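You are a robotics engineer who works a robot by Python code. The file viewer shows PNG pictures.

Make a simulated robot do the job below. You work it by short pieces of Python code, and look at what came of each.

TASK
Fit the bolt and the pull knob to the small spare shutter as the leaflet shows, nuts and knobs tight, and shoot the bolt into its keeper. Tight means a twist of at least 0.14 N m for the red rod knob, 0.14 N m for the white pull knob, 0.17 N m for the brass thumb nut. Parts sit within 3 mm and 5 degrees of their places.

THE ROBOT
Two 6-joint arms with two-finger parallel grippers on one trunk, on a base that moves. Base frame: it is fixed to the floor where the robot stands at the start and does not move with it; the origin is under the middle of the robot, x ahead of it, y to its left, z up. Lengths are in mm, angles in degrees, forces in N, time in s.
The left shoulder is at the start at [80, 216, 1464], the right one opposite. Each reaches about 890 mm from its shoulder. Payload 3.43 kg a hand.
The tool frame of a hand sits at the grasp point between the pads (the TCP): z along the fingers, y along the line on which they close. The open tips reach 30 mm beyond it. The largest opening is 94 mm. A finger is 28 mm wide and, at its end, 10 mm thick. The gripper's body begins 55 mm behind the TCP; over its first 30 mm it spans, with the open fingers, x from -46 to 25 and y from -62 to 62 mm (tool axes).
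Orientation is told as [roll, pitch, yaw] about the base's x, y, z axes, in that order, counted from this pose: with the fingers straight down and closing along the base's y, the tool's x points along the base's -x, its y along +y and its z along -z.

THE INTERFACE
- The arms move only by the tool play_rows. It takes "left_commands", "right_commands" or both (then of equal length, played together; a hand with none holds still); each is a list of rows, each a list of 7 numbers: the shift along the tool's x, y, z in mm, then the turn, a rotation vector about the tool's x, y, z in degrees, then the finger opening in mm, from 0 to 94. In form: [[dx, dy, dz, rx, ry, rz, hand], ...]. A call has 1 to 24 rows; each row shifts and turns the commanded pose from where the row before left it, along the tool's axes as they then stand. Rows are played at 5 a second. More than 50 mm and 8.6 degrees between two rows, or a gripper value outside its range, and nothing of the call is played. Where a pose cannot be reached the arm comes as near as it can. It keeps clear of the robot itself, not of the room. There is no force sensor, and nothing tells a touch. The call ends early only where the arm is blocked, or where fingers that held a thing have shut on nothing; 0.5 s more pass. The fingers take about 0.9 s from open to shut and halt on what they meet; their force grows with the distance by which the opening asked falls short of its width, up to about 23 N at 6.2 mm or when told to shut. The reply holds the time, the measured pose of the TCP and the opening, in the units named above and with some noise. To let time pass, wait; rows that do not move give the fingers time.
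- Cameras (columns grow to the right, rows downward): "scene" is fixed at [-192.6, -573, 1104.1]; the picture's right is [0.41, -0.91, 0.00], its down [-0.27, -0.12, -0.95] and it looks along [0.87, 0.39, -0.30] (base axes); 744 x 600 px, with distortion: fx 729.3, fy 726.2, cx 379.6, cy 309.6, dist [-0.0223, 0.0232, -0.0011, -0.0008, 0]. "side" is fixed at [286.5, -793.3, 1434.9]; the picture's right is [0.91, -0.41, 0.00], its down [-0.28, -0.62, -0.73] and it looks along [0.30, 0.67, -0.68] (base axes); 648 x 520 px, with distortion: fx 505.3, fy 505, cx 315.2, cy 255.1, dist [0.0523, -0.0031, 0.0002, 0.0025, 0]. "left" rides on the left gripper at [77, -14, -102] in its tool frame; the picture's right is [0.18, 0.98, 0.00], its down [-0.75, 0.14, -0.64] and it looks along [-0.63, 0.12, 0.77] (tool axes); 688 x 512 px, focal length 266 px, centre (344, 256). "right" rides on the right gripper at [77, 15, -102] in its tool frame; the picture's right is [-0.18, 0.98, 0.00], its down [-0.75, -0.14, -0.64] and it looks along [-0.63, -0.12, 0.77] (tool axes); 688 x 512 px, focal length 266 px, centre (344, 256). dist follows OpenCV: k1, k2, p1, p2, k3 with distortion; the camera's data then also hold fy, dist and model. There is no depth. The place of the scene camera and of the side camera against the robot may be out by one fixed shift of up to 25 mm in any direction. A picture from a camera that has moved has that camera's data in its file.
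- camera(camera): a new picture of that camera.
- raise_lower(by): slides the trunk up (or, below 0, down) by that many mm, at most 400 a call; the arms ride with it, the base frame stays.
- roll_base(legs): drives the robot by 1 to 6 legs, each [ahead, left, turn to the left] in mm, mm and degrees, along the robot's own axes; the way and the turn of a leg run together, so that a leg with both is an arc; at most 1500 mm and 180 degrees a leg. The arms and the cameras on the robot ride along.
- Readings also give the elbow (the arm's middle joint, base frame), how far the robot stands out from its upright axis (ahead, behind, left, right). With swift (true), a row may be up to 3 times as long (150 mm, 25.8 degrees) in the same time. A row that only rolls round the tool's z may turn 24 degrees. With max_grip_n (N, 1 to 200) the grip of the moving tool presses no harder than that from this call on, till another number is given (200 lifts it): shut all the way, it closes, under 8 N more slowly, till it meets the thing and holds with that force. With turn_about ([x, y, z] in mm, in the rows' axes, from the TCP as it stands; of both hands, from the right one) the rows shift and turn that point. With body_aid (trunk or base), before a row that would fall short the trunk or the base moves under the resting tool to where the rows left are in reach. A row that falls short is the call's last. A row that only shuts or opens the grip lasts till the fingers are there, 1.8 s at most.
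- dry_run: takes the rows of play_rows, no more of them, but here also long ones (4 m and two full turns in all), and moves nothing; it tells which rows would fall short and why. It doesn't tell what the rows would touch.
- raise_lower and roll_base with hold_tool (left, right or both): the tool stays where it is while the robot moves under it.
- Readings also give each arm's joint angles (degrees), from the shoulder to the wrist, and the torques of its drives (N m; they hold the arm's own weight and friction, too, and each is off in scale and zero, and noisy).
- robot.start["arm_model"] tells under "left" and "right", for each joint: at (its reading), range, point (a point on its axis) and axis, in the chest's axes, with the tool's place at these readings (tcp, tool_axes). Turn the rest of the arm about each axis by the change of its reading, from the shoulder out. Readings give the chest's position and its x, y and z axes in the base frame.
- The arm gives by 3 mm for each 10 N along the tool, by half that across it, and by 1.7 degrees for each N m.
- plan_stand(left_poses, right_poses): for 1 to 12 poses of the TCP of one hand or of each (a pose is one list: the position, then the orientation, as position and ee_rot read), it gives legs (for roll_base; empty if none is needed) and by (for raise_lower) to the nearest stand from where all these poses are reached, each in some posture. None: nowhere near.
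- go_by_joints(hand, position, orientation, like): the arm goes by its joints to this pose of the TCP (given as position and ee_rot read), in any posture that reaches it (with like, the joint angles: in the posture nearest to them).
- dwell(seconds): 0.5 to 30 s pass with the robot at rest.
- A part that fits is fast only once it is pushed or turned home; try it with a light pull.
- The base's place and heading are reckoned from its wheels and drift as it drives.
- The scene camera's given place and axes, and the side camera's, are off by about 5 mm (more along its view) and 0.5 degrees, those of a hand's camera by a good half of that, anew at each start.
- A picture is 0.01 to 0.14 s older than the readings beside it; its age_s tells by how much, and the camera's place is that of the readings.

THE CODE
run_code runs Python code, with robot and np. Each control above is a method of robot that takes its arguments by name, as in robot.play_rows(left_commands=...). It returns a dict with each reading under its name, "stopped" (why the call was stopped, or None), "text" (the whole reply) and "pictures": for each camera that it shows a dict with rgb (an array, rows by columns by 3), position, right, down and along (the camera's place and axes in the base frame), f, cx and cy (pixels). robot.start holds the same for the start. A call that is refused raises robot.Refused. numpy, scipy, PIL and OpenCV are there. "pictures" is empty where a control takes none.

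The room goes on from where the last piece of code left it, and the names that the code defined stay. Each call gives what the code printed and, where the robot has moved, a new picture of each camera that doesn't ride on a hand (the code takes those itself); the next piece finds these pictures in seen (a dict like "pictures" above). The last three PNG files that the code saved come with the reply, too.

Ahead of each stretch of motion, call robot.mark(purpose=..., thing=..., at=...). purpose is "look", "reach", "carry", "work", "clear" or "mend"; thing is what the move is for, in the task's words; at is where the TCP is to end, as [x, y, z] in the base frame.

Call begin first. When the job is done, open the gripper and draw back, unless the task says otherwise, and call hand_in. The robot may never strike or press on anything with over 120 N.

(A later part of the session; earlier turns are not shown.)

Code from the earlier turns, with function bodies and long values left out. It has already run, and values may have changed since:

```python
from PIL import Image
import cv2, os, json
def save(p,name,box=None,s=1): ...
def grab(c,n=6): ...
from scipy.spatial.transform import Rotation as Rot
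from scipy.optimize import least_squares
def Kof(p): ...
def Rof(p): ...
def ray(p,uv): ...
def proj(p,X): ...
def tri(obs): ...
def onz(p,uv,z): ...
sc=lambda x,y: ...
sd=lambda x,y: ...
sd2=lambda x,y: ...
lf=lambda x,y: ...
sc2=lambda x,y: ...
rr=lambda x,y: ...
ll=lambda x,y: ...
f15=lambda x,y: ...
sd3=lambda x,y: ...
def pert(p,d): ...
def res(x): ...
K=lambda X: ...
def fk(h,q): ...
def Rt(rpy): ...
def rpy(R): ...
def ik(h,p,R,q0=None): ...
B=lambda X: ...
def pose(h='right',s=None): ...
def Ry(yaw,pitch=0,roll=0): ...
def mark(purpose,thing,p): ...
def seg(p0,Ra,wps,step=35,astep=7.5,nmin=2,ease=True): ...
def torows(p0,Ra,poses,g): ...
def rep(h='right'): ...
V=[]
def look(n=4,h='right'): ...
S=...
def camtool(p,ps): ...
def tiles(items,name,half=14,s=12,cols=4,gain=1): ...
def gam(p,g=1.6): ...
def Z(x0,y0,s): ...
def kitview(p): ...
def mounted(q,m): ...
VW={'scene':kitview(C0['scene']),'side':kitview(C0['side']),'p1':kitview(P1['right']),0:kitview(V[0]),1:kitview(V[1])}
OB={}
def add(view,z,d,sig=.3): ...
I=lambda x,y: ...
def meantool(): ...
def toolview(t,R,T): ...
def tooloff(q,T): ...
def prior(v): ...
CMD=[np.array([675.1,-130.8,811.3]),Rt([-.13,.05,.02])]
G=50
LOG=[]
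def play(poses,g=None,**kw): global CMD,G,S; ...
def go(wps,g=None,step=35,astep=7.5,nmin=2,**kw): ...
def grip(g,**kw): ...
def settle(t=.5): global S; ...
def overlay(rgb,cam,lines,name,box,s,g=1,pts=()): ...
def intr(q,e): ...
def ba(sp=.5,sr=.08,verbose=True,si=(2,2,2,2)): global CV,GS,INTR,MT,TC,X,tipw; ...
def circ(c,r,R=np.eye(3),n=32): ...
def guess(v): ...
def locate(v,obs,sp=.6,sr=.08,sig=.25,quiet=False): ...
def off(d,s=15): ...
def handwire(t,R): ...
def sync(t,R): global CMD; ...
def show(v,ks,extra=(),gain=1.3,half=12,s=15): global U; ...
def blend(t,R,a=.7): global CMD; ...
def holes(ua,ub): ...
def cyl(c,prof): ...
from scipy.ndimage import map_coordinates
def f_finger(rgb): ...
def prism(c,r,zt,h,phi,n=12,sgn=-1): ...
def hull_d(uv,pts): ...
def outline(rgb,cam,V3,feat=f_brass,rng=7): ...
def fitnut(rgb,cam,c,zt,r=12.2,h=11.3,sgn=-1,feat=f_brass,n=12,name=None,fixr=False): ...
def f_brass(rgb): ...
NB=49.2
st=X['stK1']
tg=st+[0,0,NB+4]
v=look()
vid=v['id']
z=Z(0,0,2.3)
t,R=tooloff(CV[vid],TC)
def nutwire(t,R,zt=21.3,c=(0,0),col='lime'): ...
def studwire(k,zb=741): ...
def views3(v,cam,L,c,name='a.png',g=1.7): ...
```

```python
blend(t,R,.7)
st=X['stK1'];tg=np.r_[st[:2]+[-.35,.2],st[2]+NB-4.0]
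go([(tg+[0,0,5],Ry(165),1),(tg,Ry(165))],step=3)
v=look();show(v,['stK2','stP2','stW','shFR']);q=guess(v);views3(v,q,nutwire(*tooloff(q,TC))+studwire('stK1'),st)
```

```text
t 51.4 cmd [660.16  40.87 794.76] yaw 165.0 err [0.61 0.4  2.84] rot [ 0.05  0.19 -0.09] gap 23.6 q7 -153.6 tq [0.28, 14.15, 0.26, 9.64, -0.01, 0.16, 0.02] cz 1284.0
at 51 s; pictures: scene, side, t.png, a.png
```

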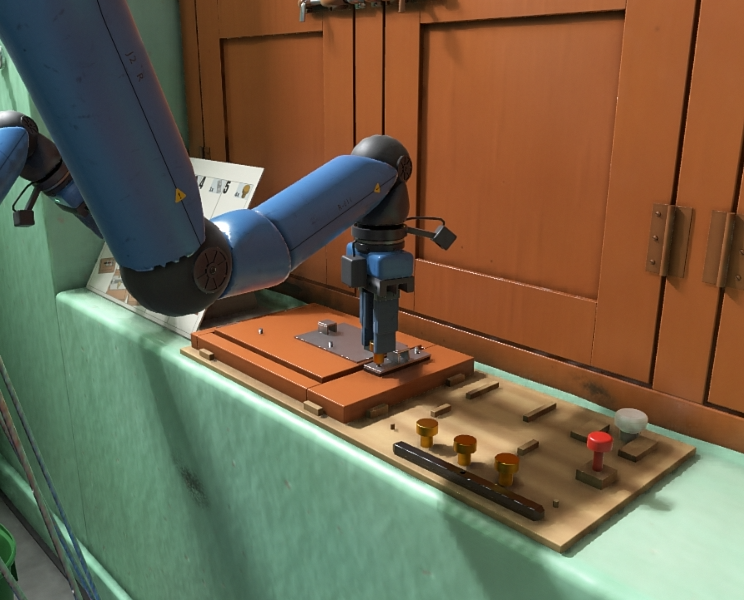

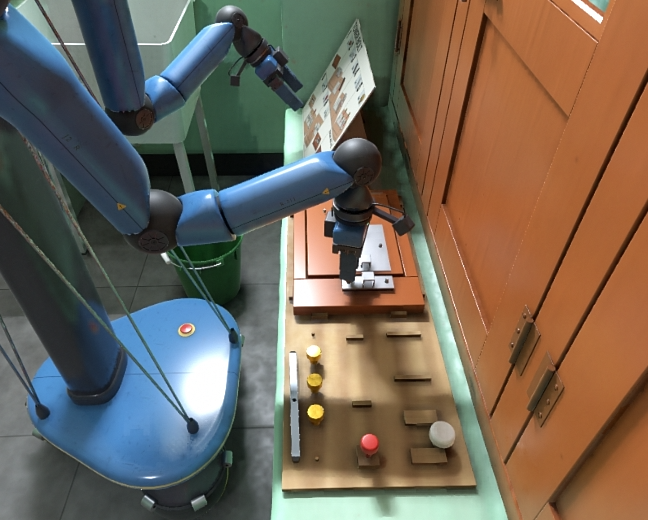

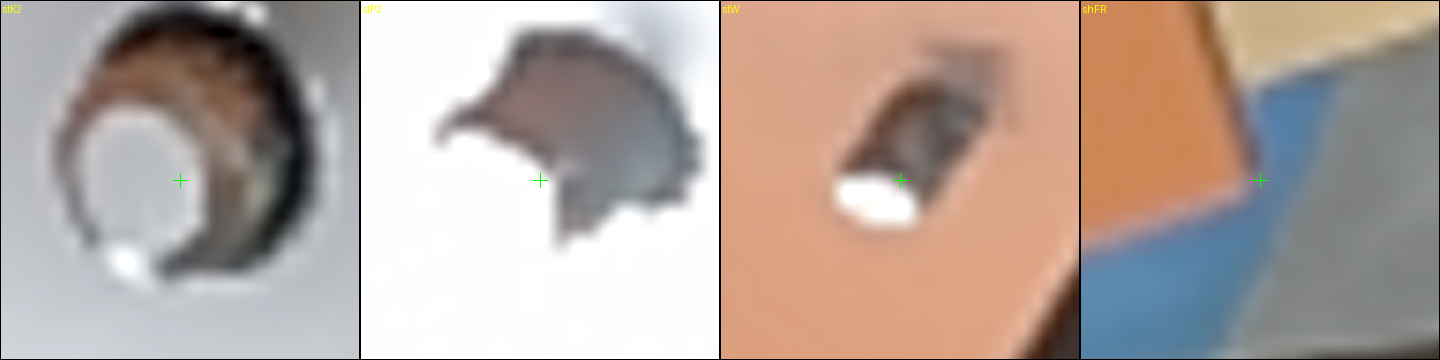

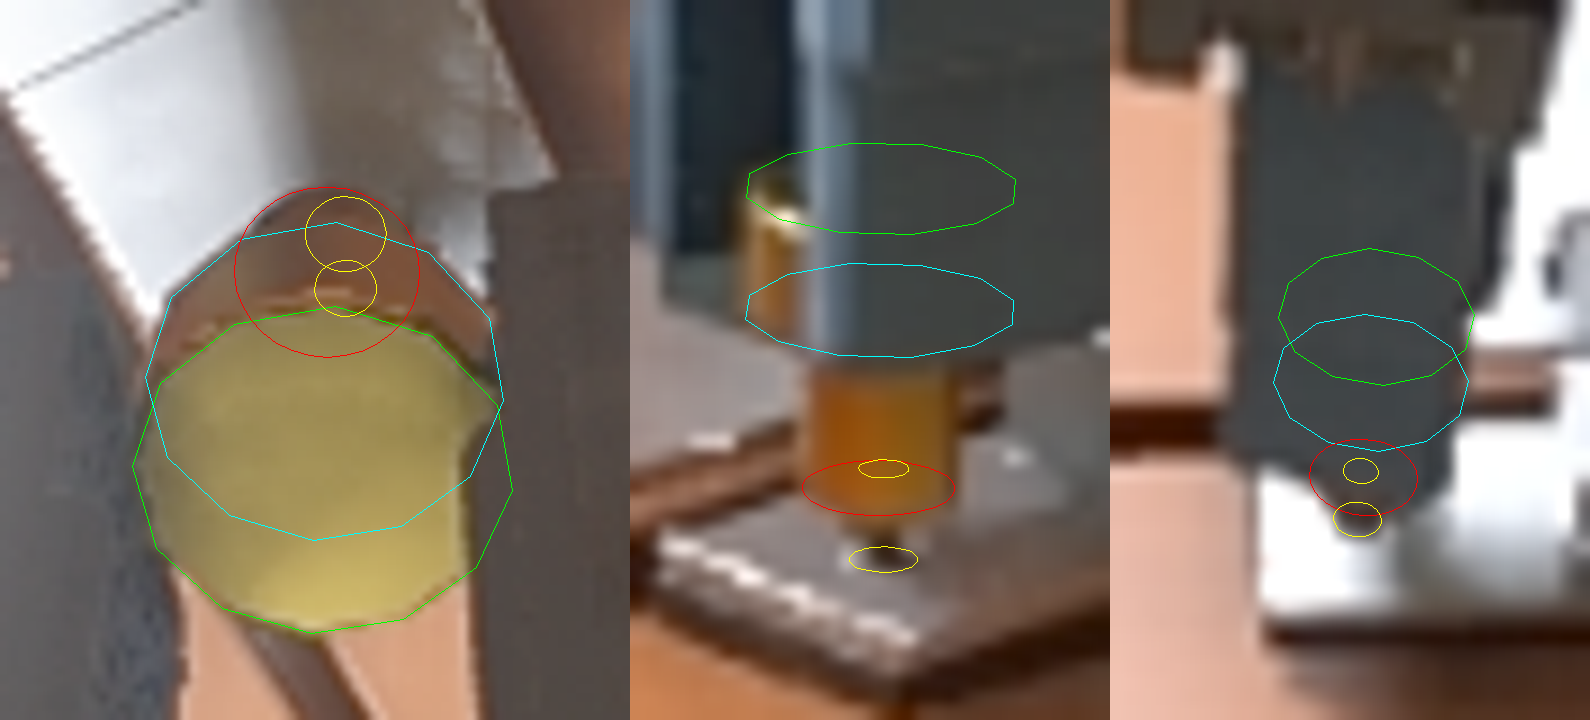

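```python
t,R=locate(v,off(dict(stK2=(-40,0),stP2=(-45,12),stW=(-24,18),shFR=(-5,12))),sig=.4)
def fixed(n=3): return {c:grab(c,n)['rgb'] for c in('scene','side')}
def wshift(A,Bb,tcp):
    W=np.array(tcp)+[0,0,200];J=[];dd=[]
    for c in('scene','side'):
        u=proj(CV[c],W)[0];dist=np.linalg.norm(W-CV[c]['position']);r=int(30*CV[c]['f']/dist)
        x0,y0=int(u[0]),int(u[1]);g=lambda I:np.log(cv2.GaussianBlur(I.astype(np.float32),(0,0),.7)+12)
        a,b=g(A[c]),g(Bb[c]);yy,xx=np.mgrid[y0-r-10:y0+r+10,x0-r-10:x0+r+10];m=(xx-u[0])**2+(yy-u[1])**2<(r*1.32)**2;xx,yy=xx[m],yy[m]
        def f(p): return np.concatenate([map_coordinates(b[...,k],[yy+p[1],xx+p[0]],order=1)-a[yy,xx,k]-p[2] for k in range(3)])
        p0=min(([i,j,0] for i in range(-3,4) for j in range(-8,9)),key=lambda p:np.abs(f(p)).sum())
        s=least_squares(f,np.array(p0)+.2,loss='soft_l1',f_scale=.03,diff_step=None,x_scale=[1,1,.1]);dd+=list(s.x[:2])
        J.append((proj(CV[c],W+np.eye(3))-u).T)
    J=np.vstack(J);d=np.linalg.lstsq(J,dd,rcond=None)[0];return d,np.abs(J@d-dd).max().round(2)
print(wshift(V[-2],V[-1],CMD[0]))
go([(CMD[0]+[0,0,-3],CMD[1])],step=3)
Fa=fixed();print(wshift(V[-1],Fa,CMD[0]))
```

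```text
tool [660.75  41.15 795.34] [  0.08  -0.22 164.91] minus cmd [0.59 0.28 0.58] d [-0.51 -0.67 -1.19 -0.04  0.01 -0.03] res [ 0.23  0.04  0.11 -0.08 -0.06 -0.05 -0.22 -0.06]
(array([-0.81, -0.33, -5.83]), np.float64(0.16))
t 52.0 cmd [660.16  40.87 791.76] yaw 165.0 err [ 0.79 -0.28  1.74] rot [ 0.05  0.19 -0.09] gap 23.6 q7 -153.6 tq [-0.4, 13.24, 0.3, 8.23, 0.03, 0.33, 0.06] cz 1284.1
(array([-0.25, -0.44, -1.45]), np.float64(0.16))
at 52 s; pictures: scene, side
```

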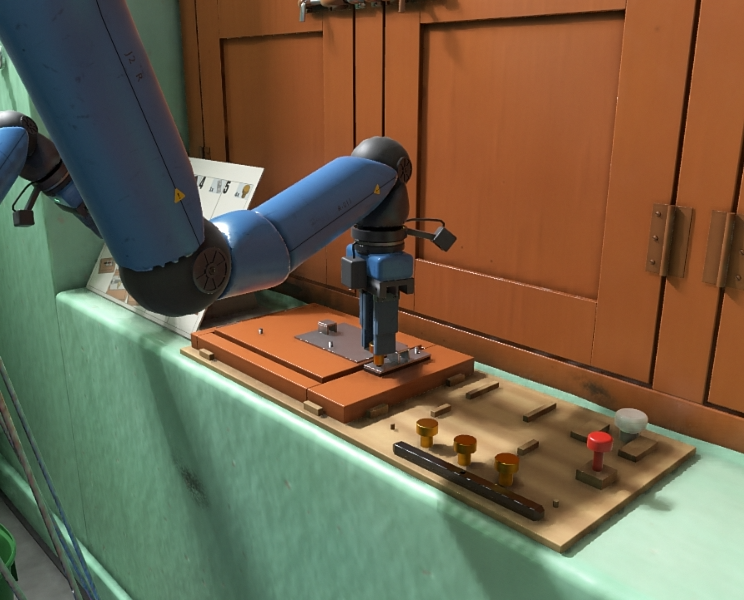

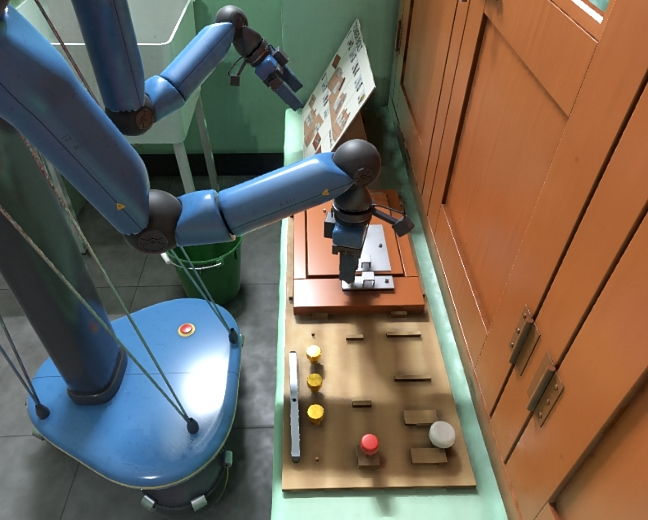

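```python
def roll(deg,g=None,per=23.5,dz=0,**kw):
    global S,CMD,G
    if g is not None: G=g
    if dz: per=min(per,8.4)
    n=max(1,int(np.ceil(abs(deg)/per)))
    S=robot.play_rows(right_commands=[[0,0,dz/n,0,0,deg/n,G]]*n,**kw)
    CMD=[CMD[0]+CMD[1][:,2]*dz,CMD[1]@Rot.from_euler('z',deg,degrees=True).as_matrix()]
    p,R=pose();dr=np.degrees(Rot.from_matrix(R@CMD[1].T).as_rotvec())
    LOG.append((CMD[0].copy(),CMD[1].copy(),{k:v for k,v in S.items() if k not in('pictures','text')}))
    print(f"t {S['time_s']} yaw {rpy(CMD[1])[2]:.1f} z {CMD[0][2]:.1f} err {p-CMD[0]} rot {dr} gap {S['right_finger_gap']} q7 {S['right_joint angles'][6]} tq {S['right_joint torques']}")
    if S['stopped']:
        print(S['text']);raise RuntimeError('stopped: '+str(S['stopped']))
    return S['right_joint torques'][6]
mark('work','brass thumb nut',np.r_[st[:2],790.5])
for i in range(3):
    tq=roll(70);Fb=fixed(2);print('   ',wshift(Fa,Fb,CMD[0]))
    if abs(tq)>.13: break
v=look();q=guess(v);views3(v,q,nutwire(*tooloff(q,TC))+studwire('stK1'),st)
```

```text
t 53.0 yaw 95.0 z 791.8 err [1.13 0.19 1.44] rot [ 0.14 -0.39  0.51] gap 23.5 q7 -84.2 tq [0.97, 11.75, 0.26, 9.0, -0.31, -0.34, 0.03]
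    (array([-1.13,  0.63, -0.79]), np.float64(0.13))
t 54.0 yaw 25.0 z 791.8 err [0.56 0.27 2.14] rot [ 0.26 -0.32  0.11] gap 23.6 q7 -13.8 tq [0.68, 11.17, 0.31, 7.99, -0.39, -0.35, 0.06]
    (array([-1.04, -0.81, -0.89]), np.float64(0.06))
t 55.3 yaw -45.0 z 791.8 err [ 0.38 -0.34  1.94] rot [-0.   -0.14 -0.29] gap 23.6 q7 56.5 tq [-0.72, 11.39, 0.37, 7.78, 0.37, -0.17, 0.07]
    (array([-0.36, -0.3 , -1.22]), np.float64(0.09))
at 55 s; pictures: scene, side, a.png
```

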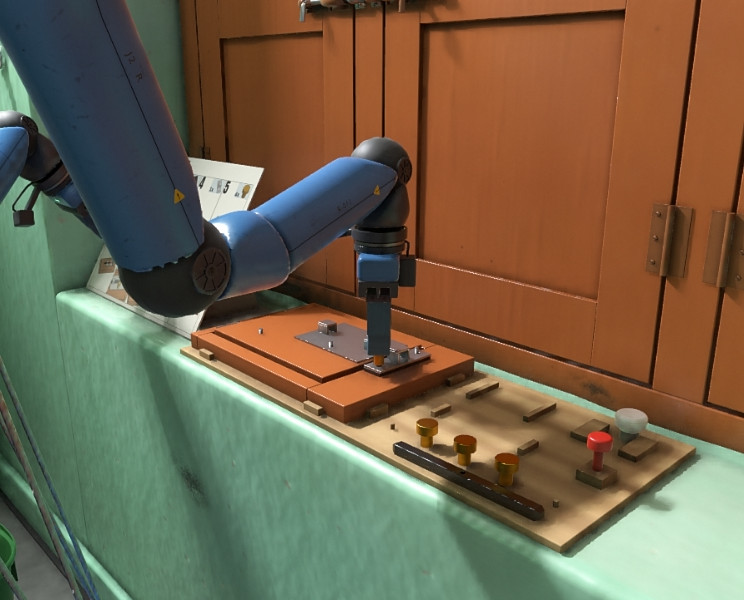

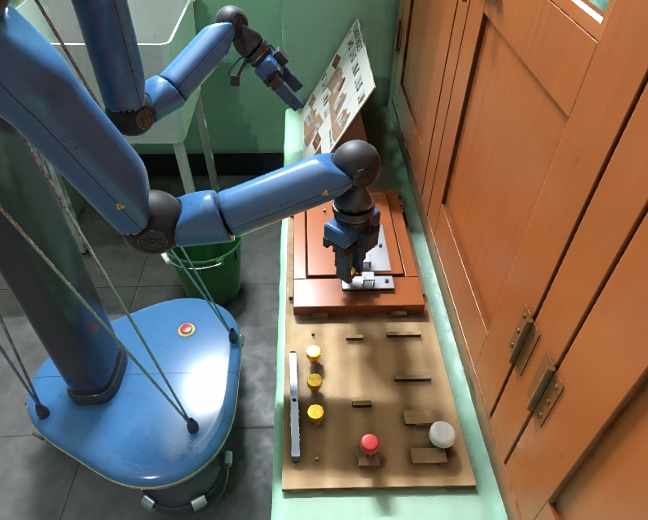

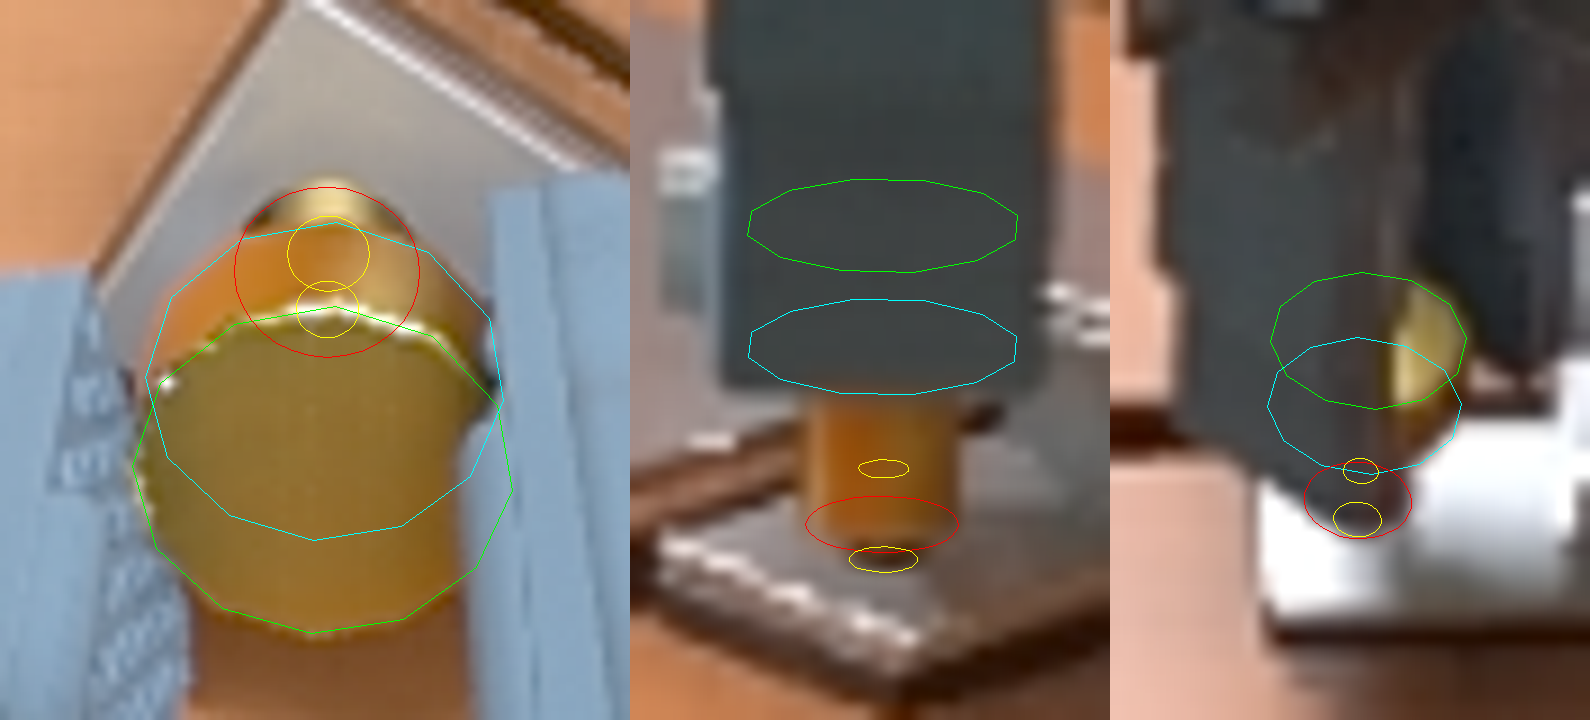

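```python
tq=roll(108);Fb=fixed(2);print('   ',wshift(Fa,Fb,CMD[0]))
if abs(tq)<.13:
    grip(31);roll(-330)
    v=look();q=guess(v);views3(v,q,nutwire(*tooloff(q,TC))+studwire('stK1'),st);print('   ',wshift(Fa,v,CMD[0]));show(v,['stK2','stP2','stW','shFR'])
```

```text
t 56.7 yaw -153.0 z 791.8 err [-0.48  0.16  1.54] rot [-0.18 -0.09  0.11] gap 23.6 q7 164.3 tq [0.24, 13.35, 0.27, 8.97, 0.03, 0.08, 0.03]
    (array([-0.53, -0.38, -1.05]), np.float64(0.15))
t 57.2 cmd [660.16  40.87 791.76] yaw -153.0 err [-0.43  0.29  1.24] rot [-0.18 -0.09  0.11] gap 30.6 q7 164.3 tq [0.2, 13.5, 0.3, 9.41, -0.07, 0.07, -0.02] cz 1284.0
t 60.7 yaw 177.0 z 791.8 err [-0.69  0.4   1.24] rot [ 0.2  -0.01  0.41] gap 30.6 q7 -166.1 tq [-0.12, 13.8, 0.22, 9.09, -0.12, -0.06, 0.05]
    (array([-1.41, -1.34, -1.15]), np.float64(0.01))
at 61 s; pictures: scene, side, a.png, t.png
```

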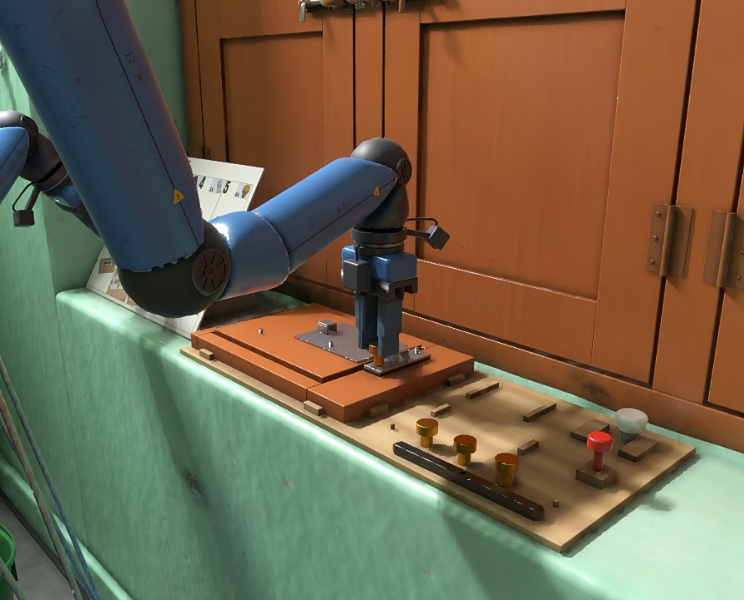

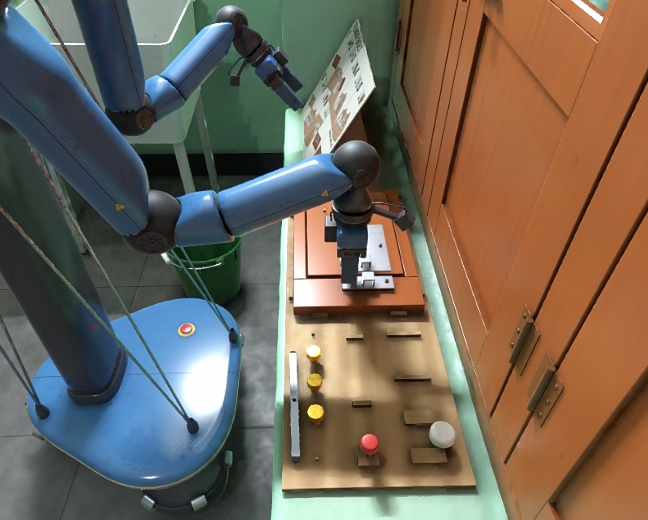

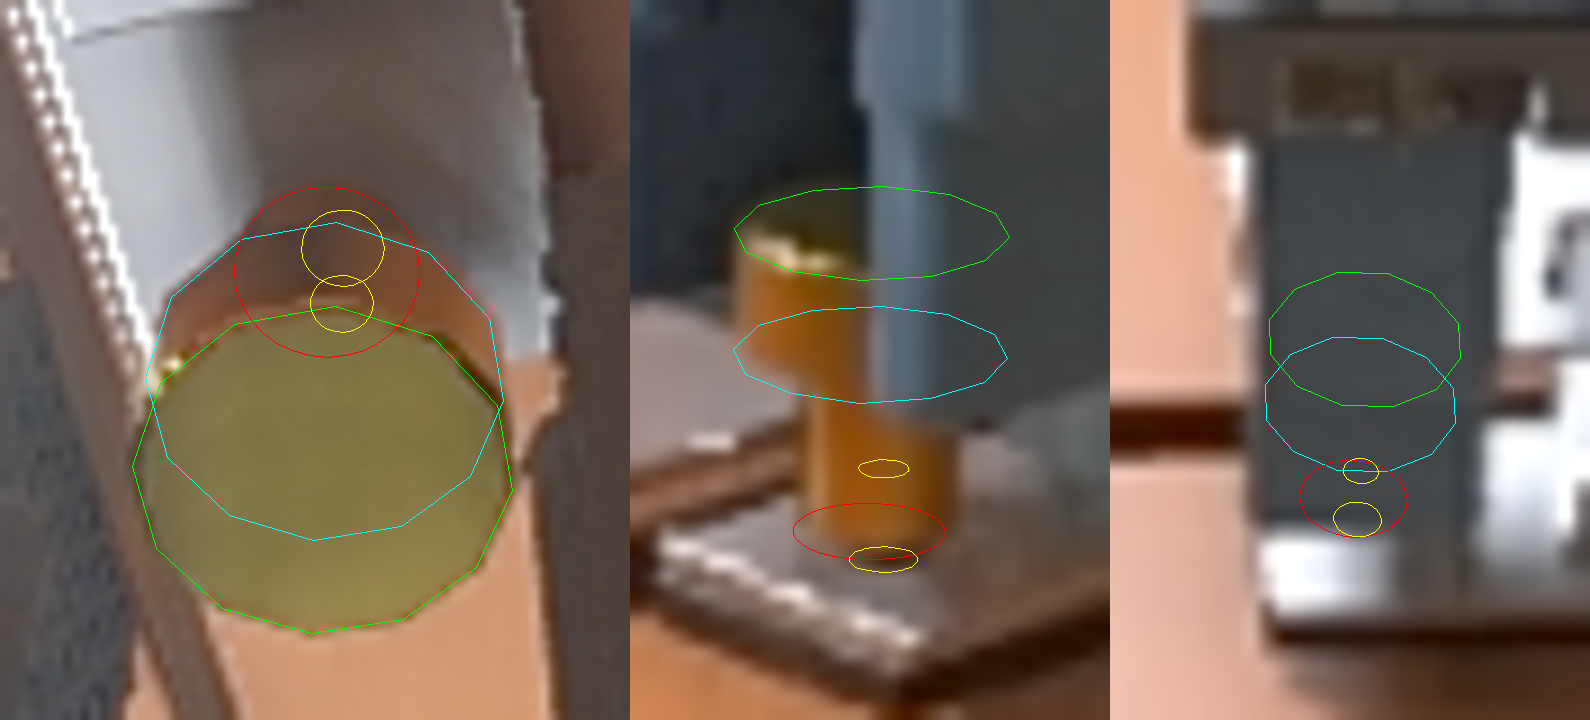

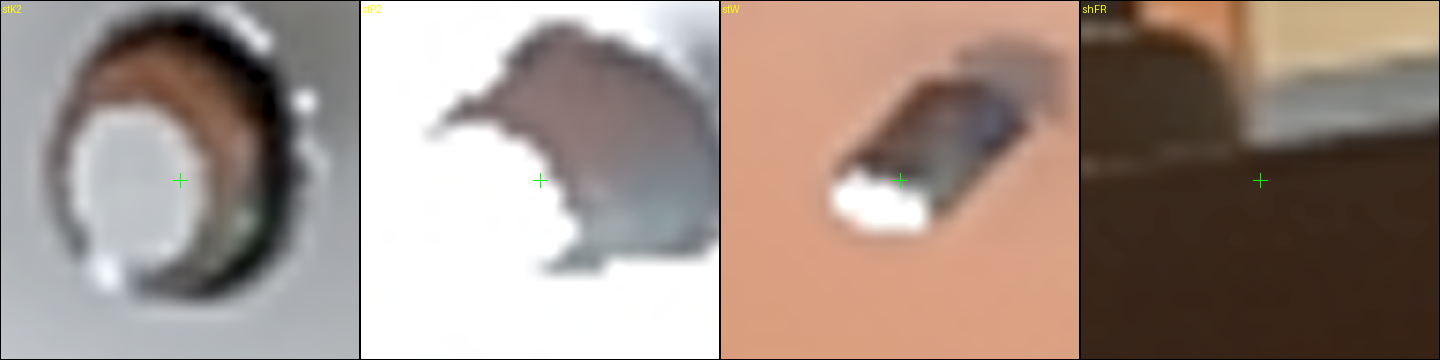

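```python
t,R=locate(v,off(dict(stK2=(-47,8),stP2=(-38,15),stW=(-20,22))),sig=.4)
def nutz(rgb,k,name=None,r=12,h=11.3):
    # height of a standing nut from the scene picture
    L=[]
    for zz,col in((741.5,'lime'),(743.5,'cyan'),(745.5,'red')): L+=[(circ([*X[k][:2],zz],6.9),col)]
    L+=[(circ([*X[k][:2],769.5],12),'lime'),(circ([*X[k][:2],772.5],12),'red')]
    u=proj(CV['scene'],X[k])[0].astype(int)
    return np.array(overlay(rgb,CV['scene'],L,name,(u[0]-14,u[1]-25,u[0]+14,u[1]+14),18,1.3))
Image.fromarray(np.hstack([nutz(V[22]['scene'],'stK1'),nutz(Fa['scene'],'stK1'),nutz(v['scene'],'stK1')])).save('a.png')
```

```text
tool [659.93  40.66 792.29] [ -0.13  -0.04 177.35] minus cmd [-0.23 -0.21  0.54] d [-0.14 -1.09 -0.38 -0.07 -0.01 -0.08] res [ 0.36  0.14 -0.1   0.02 -0.13 -0.45]
at 61 s; pictures: a.png
```

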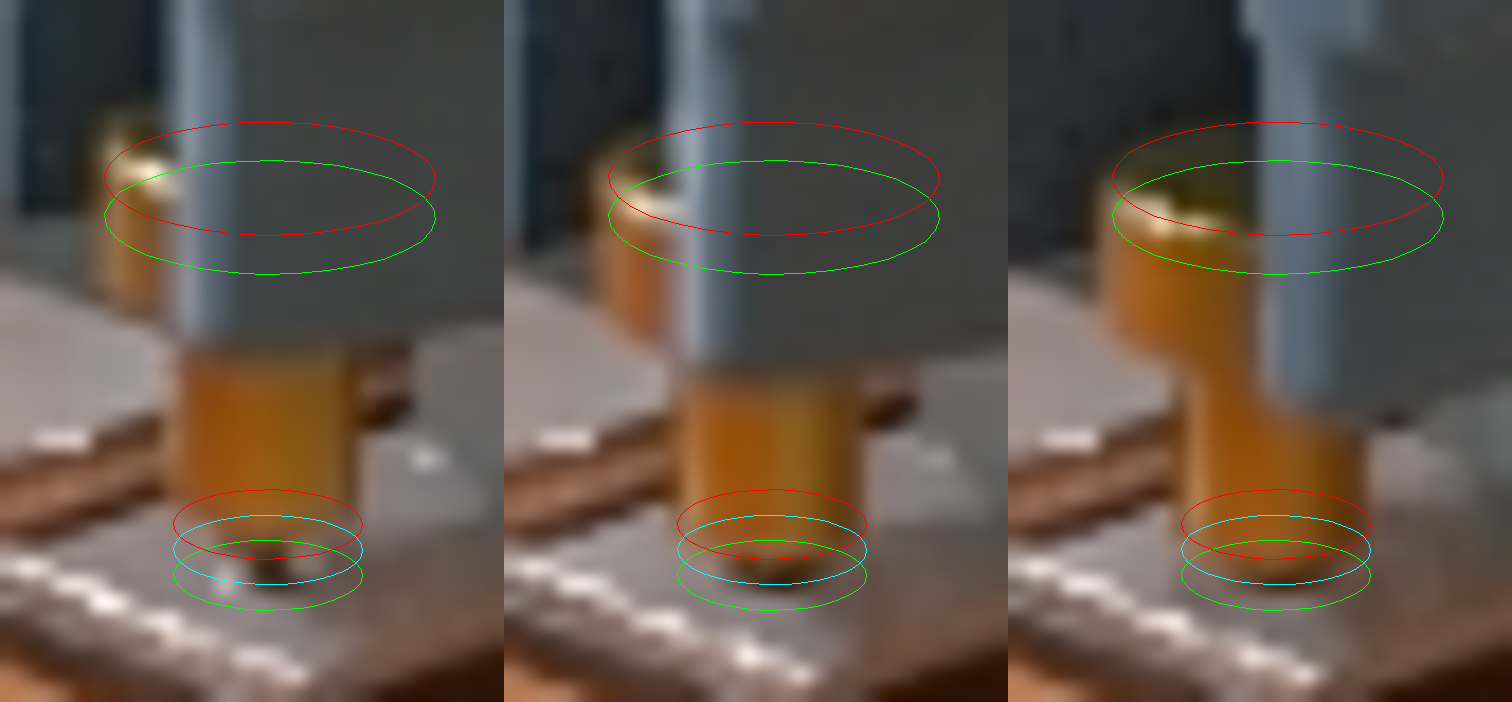

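```python
turned=318
play([(CMD[0]+[.2,.1,-.9],CMD[1])],0);grip(0)
for i in range(5):
    tq=roll(66);turned+=66
    if abs(tq)>.13: break
v=look();v.update(fixed());print(turned,wshift(Fa,v,CMD[0]))
q=guess(v);views3(v,q,nutwire(*tooloff(q,TC)),st);Image.fromarray(np.hstack([nutz(V[-2]['scene'],'stK1'),nutz(v['scene'],'stK1')])).save('b.png')
```

```text
t 61.6 cmd [660.36  40.97 790.86] yaw 177.0 err [-1.37 -0.88  1.94] rot [0.01 0.1  0.01] gap 23.8 q7 -165.8 tq [0.32, 13.27, 0.33, 9.42, 0.01, 0.09, -0.04] cz 1284.0
t 61.9 cmd [660.36  40.97 790.86] yaw 177.0 err [-1.37 -0.88  1.94] rot [0.01 0.1  0.01] gap 23.8 q7 -165.8 tq [0.19, 13.69, 0.27, 9.26, 0.01, 0.06, -0.01] cz 1284.0
t 63.0 yaw 111.0 z 790.9 err [-1.03 -0.41  1.74] rot [ 0.17 -0.15  0.21] gap 23.8 q7 -100.0 tq [0.38, 13.63, 0.38, 8.93, -0.05, -0.06, -0.03]
t 64.1 yaw 45.0 z 790.9 err [-0.17  1.69  1.04] rot [ 0.   -0.42  0.01] gap 23.8 q7 -33.6 tq [0.02, 11.21, 0.29, 9.07, -0.07, -0.52, 0.07]
t 65.1 yaw -21.0 z 790.9 err [-0.27  0.12  0.64] rot [-0.01 -0.32  0.01] gap 23.8 q7 32.3 tq [0.25, 11.91, 0.3, 8.52, 0.16, -0.67, 0.05]
t 66.0 yaw -87.0 z 790.9 err [-0.7  -0.16  0.44] rot [-0.09 -0.11  0.01] gap 23.8 q7 98.3 tq [-0.38, 12.77, 0.32, 8.55, 0.75, -0.26, 0.04]
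t 67.1 yaw -153.0 z 790.9 err [ 0.1   1.04 -0.16] rot [ 0.05 -0.09  0.01] gap 23.8 q7 164.3 tq [-1.17, 11.88, 0.29, 9.22, 0.41, -0.17, 0.06]
648 (array([-1.39, -0.17, -3.67]), np.float64(0.06))
at 67 s; pictures: scene, side, a.png, b.png
```

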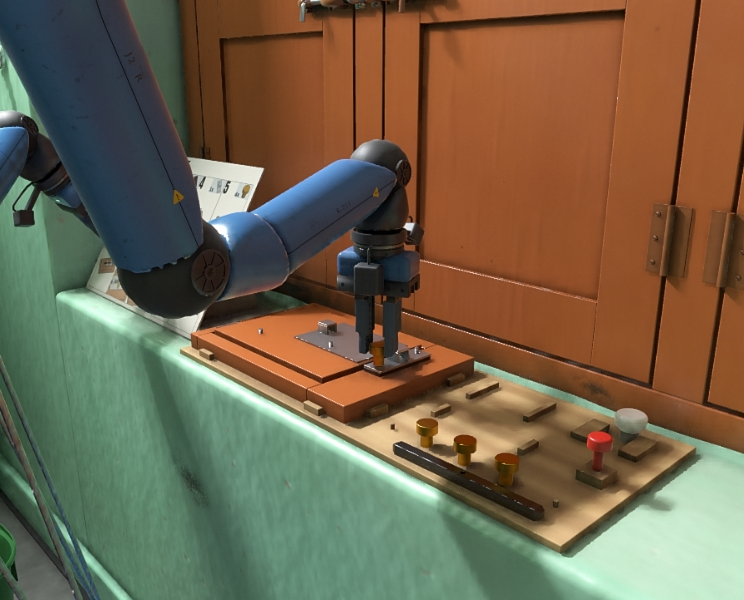

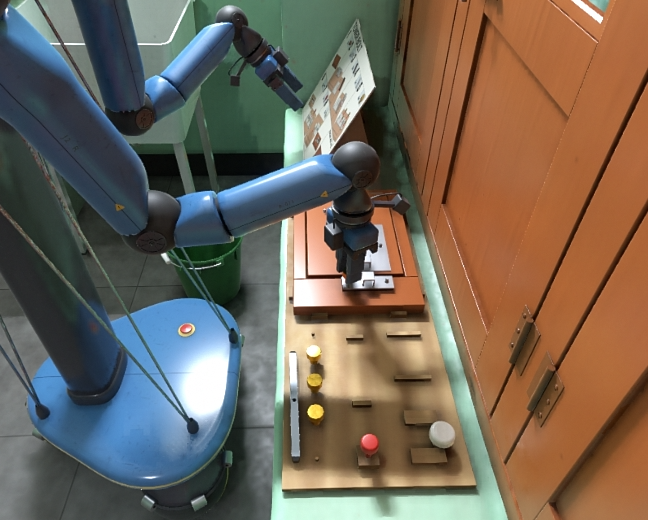

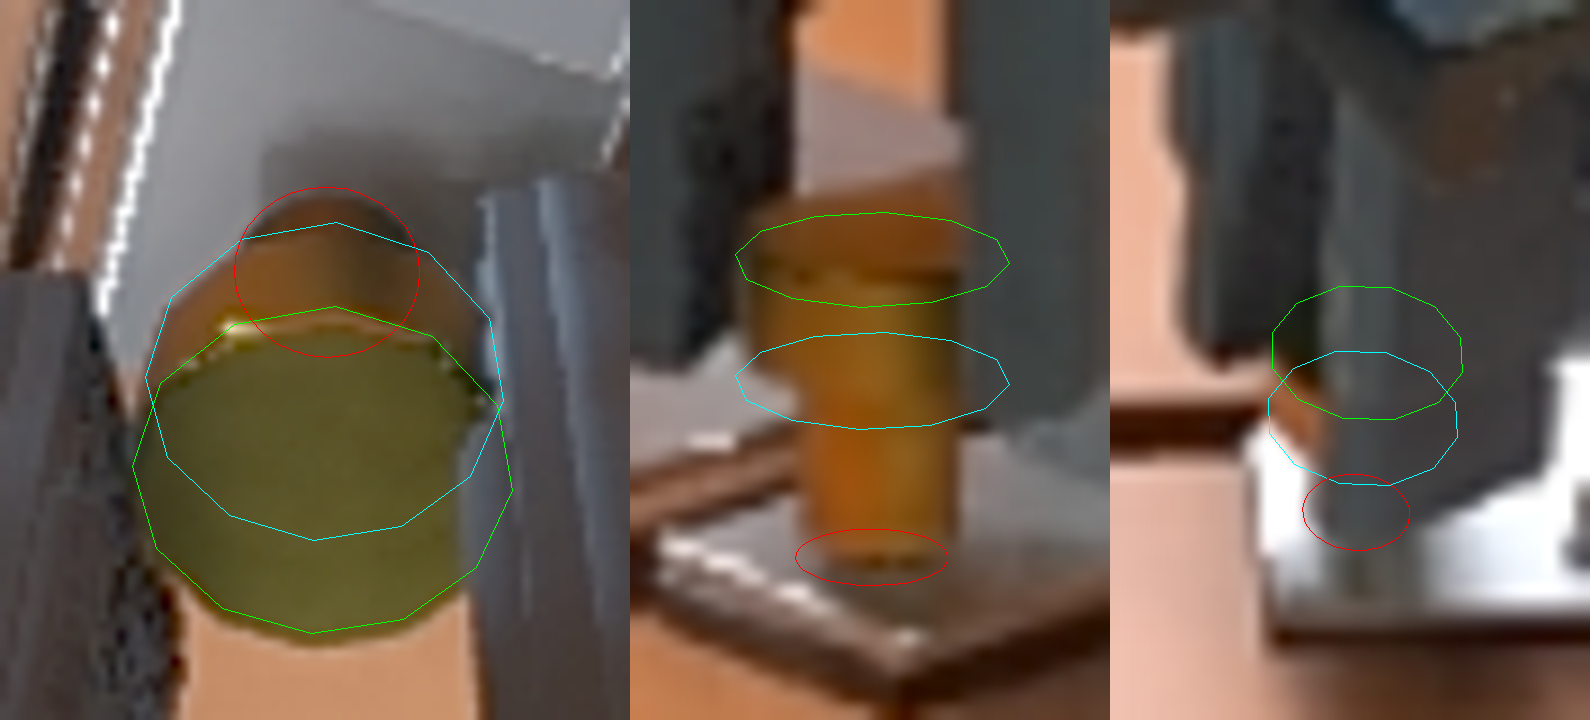

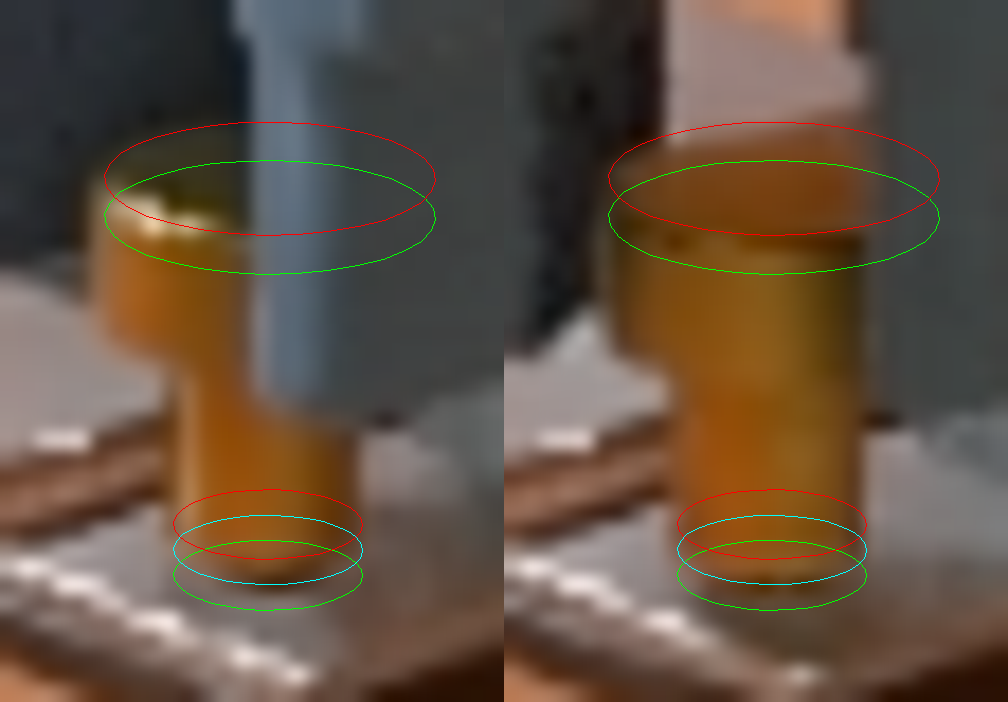

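```python
grip(31);roll(-330)
v=look();v.update(fixed());print(wshift(Fa,v,CMD[0]));va=v
grip(0)
for i in range(7):
    tq=roll(47);turned+=47
    if abs(tq)>.13: break
v=look();v.update(fixed());print(turned,wshift(Fa,v,CMD[0]))
q=guess(v);views3(v,q,nutwire(*tooloff(q,TC)),st);Image.fromarray(np.hstack([nutz(V[-4]['scene'],'stK1'),nutz(va['scene'],'stK1'),nutz(v['scene'],'stK1')])).save('b.png')
```

```text
t 68.1 cmd [660.36  40.97 790.86] yaw -153.0 err [-0.19  1.46  0.04] rot [-0.13 -0.18  0.51] gap 32.9 q7 164.1 tq [0.3, 14.03, 0.21, 9.69, -0.04, 0.04, -0.04] cz 1284.0
t 71.6 yaw 177.0 z 790.9 err [-1.5   1.24  0.04] rot [ 0.29 -0.12  0.21] gap 32.9 q7 -165.8 tq [-0.29, 14.65, 0.24, 9.4, -0.1, 0.0, 0.05]
(array([-0.96, -0.03, -3.58]), np.float64(0.12))
t 72.9 cmd [660.36  40.97 790.86] yaw 177.0 err [-0.55  0.01  0.44] rot [0.11 0.19 0.21] gap 23.9 q7 -165.9 tq [0.15, 15.17, 0.32, 10.62, 0.11, 0.14, 0.0] cz 1284.0
t 73.8 yaw 130.0 z 790.9 err [-0.48  0.36  0.34] rot [ 0.22  0.05 -0.09] gap 23.9 q7 -118.6 tq [0.27, 16.6, 0.29, 11.32, -0.08, 0.13, 0.04]
t 74.7 yaw 83.0 z 790.9 err [-0.21  0.48  0.14] rot [ 0.07 -0.21 -0.09] gap 23.9 q7 -71.5 tq [-1.09, 14.71, 0.31, 9.99, 0.46, -0.15, 0.07]
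t 75.5 yaw 36.0 z 790.9 err [0.11 0.5  0.14] rot [-0.22 -0.04 -0.09] gap 23.9 q7 -24.4 tq [-0.82, 15.38, 0.26, 11.67, 0.4, -0.14, 0.01]
t 76.3 yaw -11.0 z 790.9 err [0.36 0.17 0.04] rot [-0.06  0.22 -0.09] gap 23.9 q7 22.5 tq [-0.68, 15.6, 0.3, 10.94, 0.53, -0.13, 0.07]
t 77.1 yaw -58.0 z 790.9 err [-0.4  -0.36  0.34] rot [-0.19  0.12  0.11] gap 23.9 q7 69.3 tq [-1.11, 14.93, 0.31, 11.75, 0.54, -0.13, 0.06]
t 77.9 yaw -105.0 z 790.9 err [-0.9  -0.46  0.34] rot [-0.17  0.15 -0.19] gap 23.9 q7 116.4 tq [-1.08, 15.45, 0.29, 11.35, 0.53, -0.16, 0.06]
t 79.2 yaw -152.0 z 790.9 err [-0.25 -0.19  1.24] rot [-0.05  0.09  0.11] gap 23.9 q7 163.2 tq [0.42, 17.43, 0.26, 13.6, -0.15, 0.1, -0.05]
977 (array([-0.19, -0.3 , -3.68]), np.float64(0.06))
at 79 s; pictures: scene, side, a.png, b.png
```

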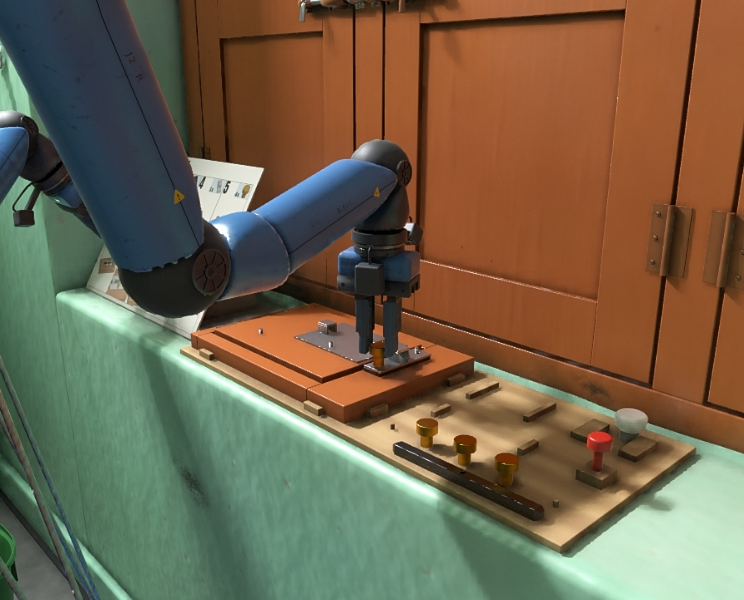

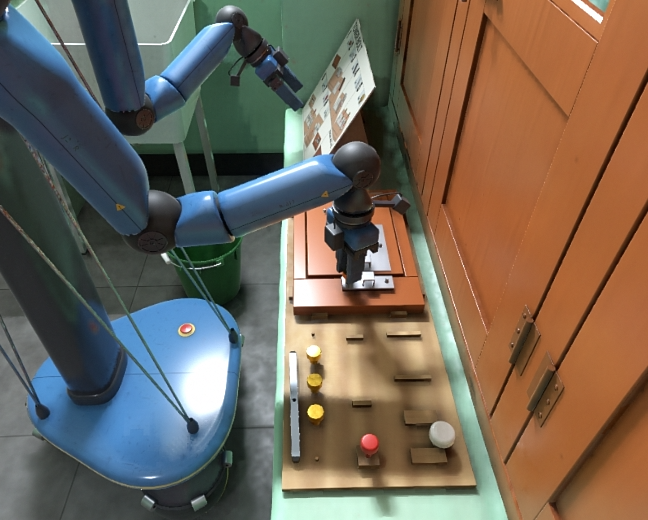

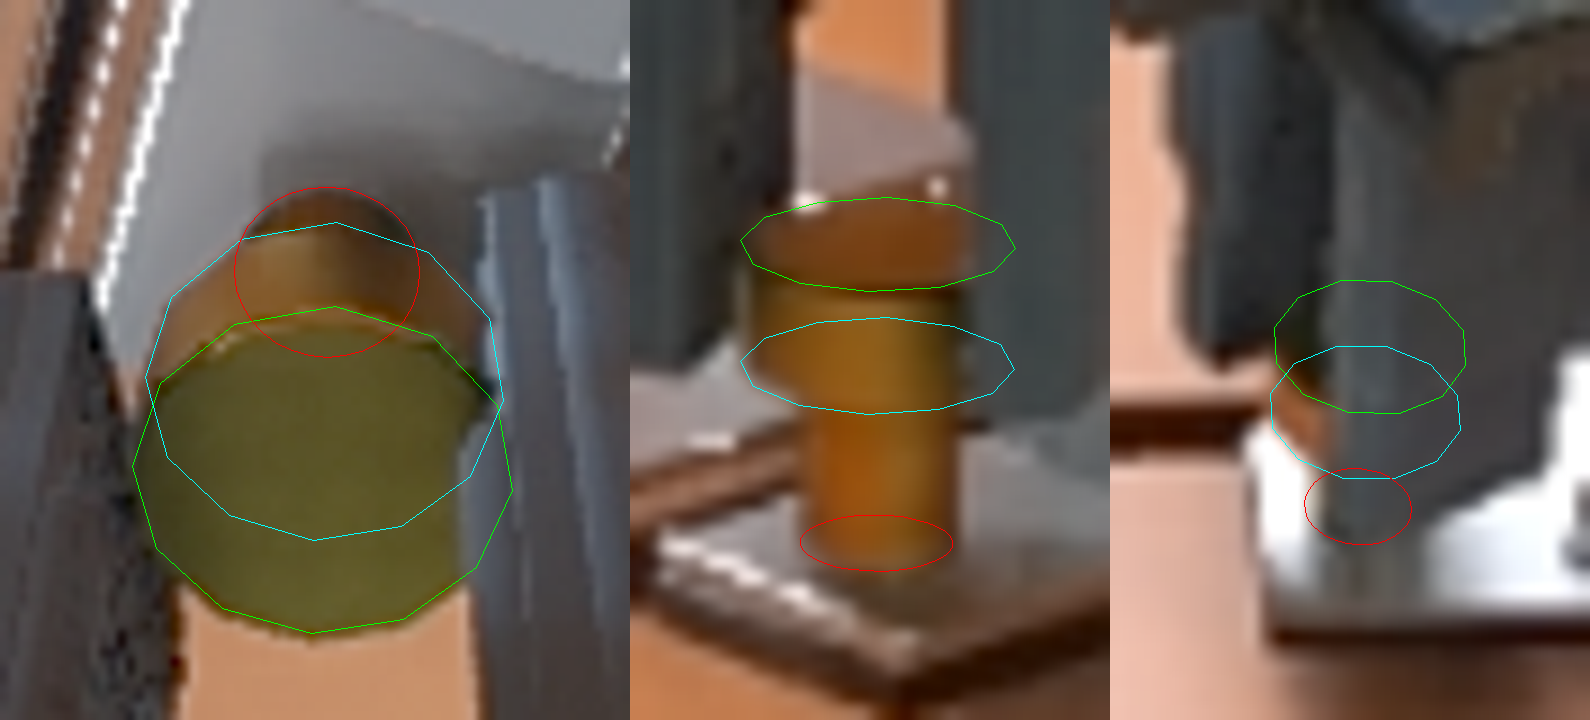

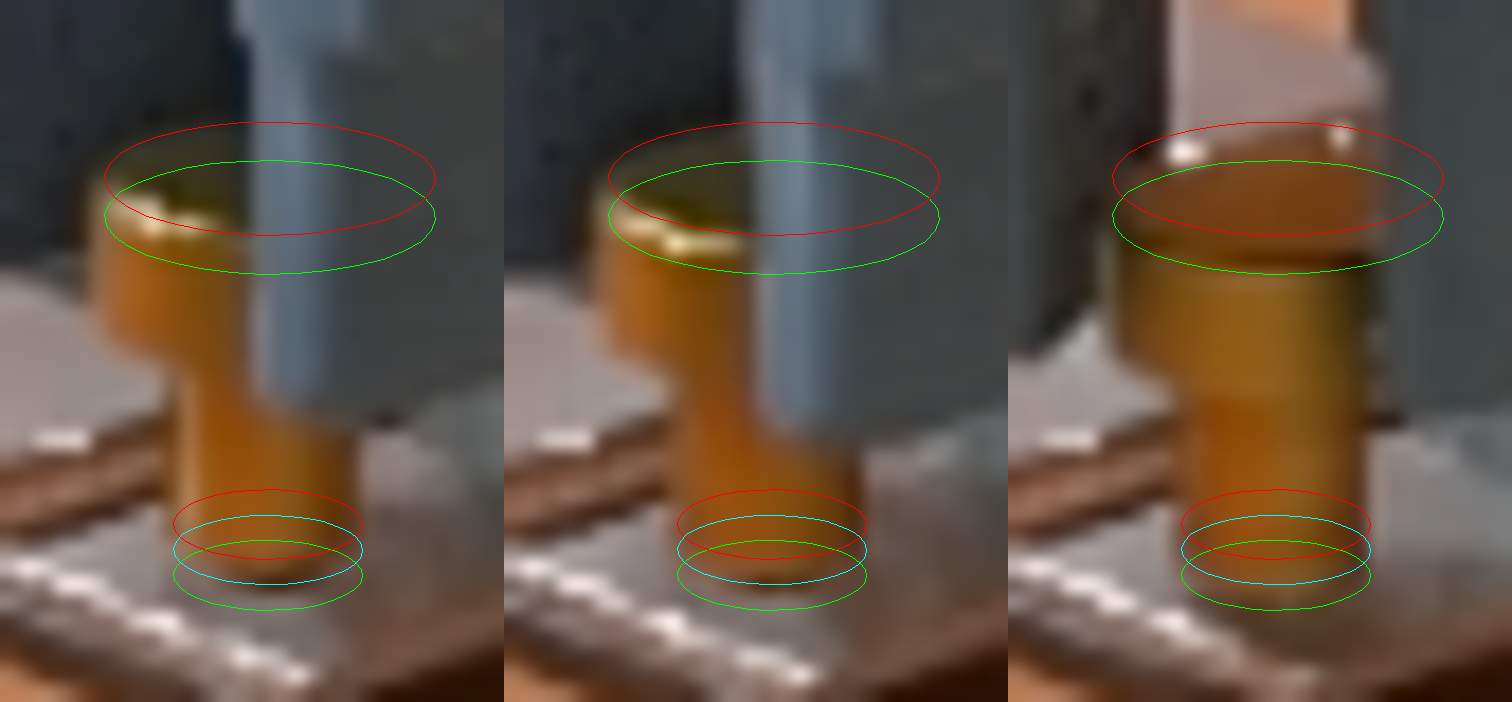

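```python
grip(31);roll(-330);grip(0)
for i in range(7):
    tq=roll(47);turned+=47
    if abs(tq)>.13: break
v=look();v.update(fixed());print(turned)
q=guess(v);views3(v,q,nutwire(*tooloff(q,TC)),st)
```

```text
t 80.9 cmd [660.36  40.97 790.86] yaw -152.0 err [-0.62  0.95  0.84] rot [0.04 0.14 0.11] gap 31.0 q7 163.3 tq [0.06, 13.54, 0.3, 9.89, -0.07, 0.1, 0.03] cz 1283.5
t 84.3 yaw 178.0 z 790.9 err [-0.45  0.81  1.84] rot [-0.1   0.    0.21] gap 31.0 q7 -166.8 tq [0.71, 13.21, 0.28, 9.93, 0.05, 0.01, 0.06]
t 85.8 cmd [660.36  40.97 790.86] yaw 178.0 err [-0.38  0.62  1.44] rot [-0.2   0.11  0.21] gap 23.8 q7 -166.8 tq [-0.74, 16.35, 0.34, 10.77, 0.3, 0.5, 0.08] cz 1283.5
t 86.7 yaw 131.0 z 790.9 err [-0.22  1.02  1.34] rot [ 0.14 -0.01  0.31] gap 23.8 q7 -119.9 tq [0.47, 15.05, 0.36, 11.52, -0.07, 0.18, -0.05]
t 87.5 yaw 84.0 z 790.9 err [-0.07  0.43  0.14] rot [ 0.29 -0.13  0.41] gap 23.8 q7 -73.0 tq [1.36, 15.51, 0.28, 11.07, -0.4, -0.35, -0.04]
t 88.4 yaw 37.0 z 790.9 err [0.36 0.17 0.04] rot [ 0.2  -0.1   0.31] gap 23.8 q7 -25.8 tq [0.18, 14.61, 0.3, 11.32, -0.06, -0.62, 0.07]
t 89.1 yaw -10.0 z 790.9 err [-0.93  0.39  0.94] rot [ 0.1  -0.02  0.01] gap 23.8 q7 21.2 tq [0.52, 14.64, 0.28, 11.05, 0.03, -0.47, 0.04]
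t 90.0 yaw -57.0 z 790.9 err [-1.31  0.01  0.84] rot [-0.03 -0.14  0.21] gap 23.8 q7 67.9 tq [-0.79, 15.64, 0.33, 11.15, 0.28, -0.24, 0.0]
t 90.9 yaw -104.0 z 790.9 err [-1.47 -0.38  0.24] rot [ 0.    0.   -0.29] gap 23.8 q7 115.5 tq [-1.06, 15.35, 0.32, 11.89, 0.54, -0.07, 0.06]
t 92.0 yaw -151.0 z 790.9 err [-1.81 -0.09  0.14] rot [-0.1   0.17  0.41] gap 23.8 q7 161.9 tq [0.46, 16.89, 0.26, 11.97, -0.17, 0.2, -0.05]
1306
at 92 s; pictures: scene, side, a.png
```

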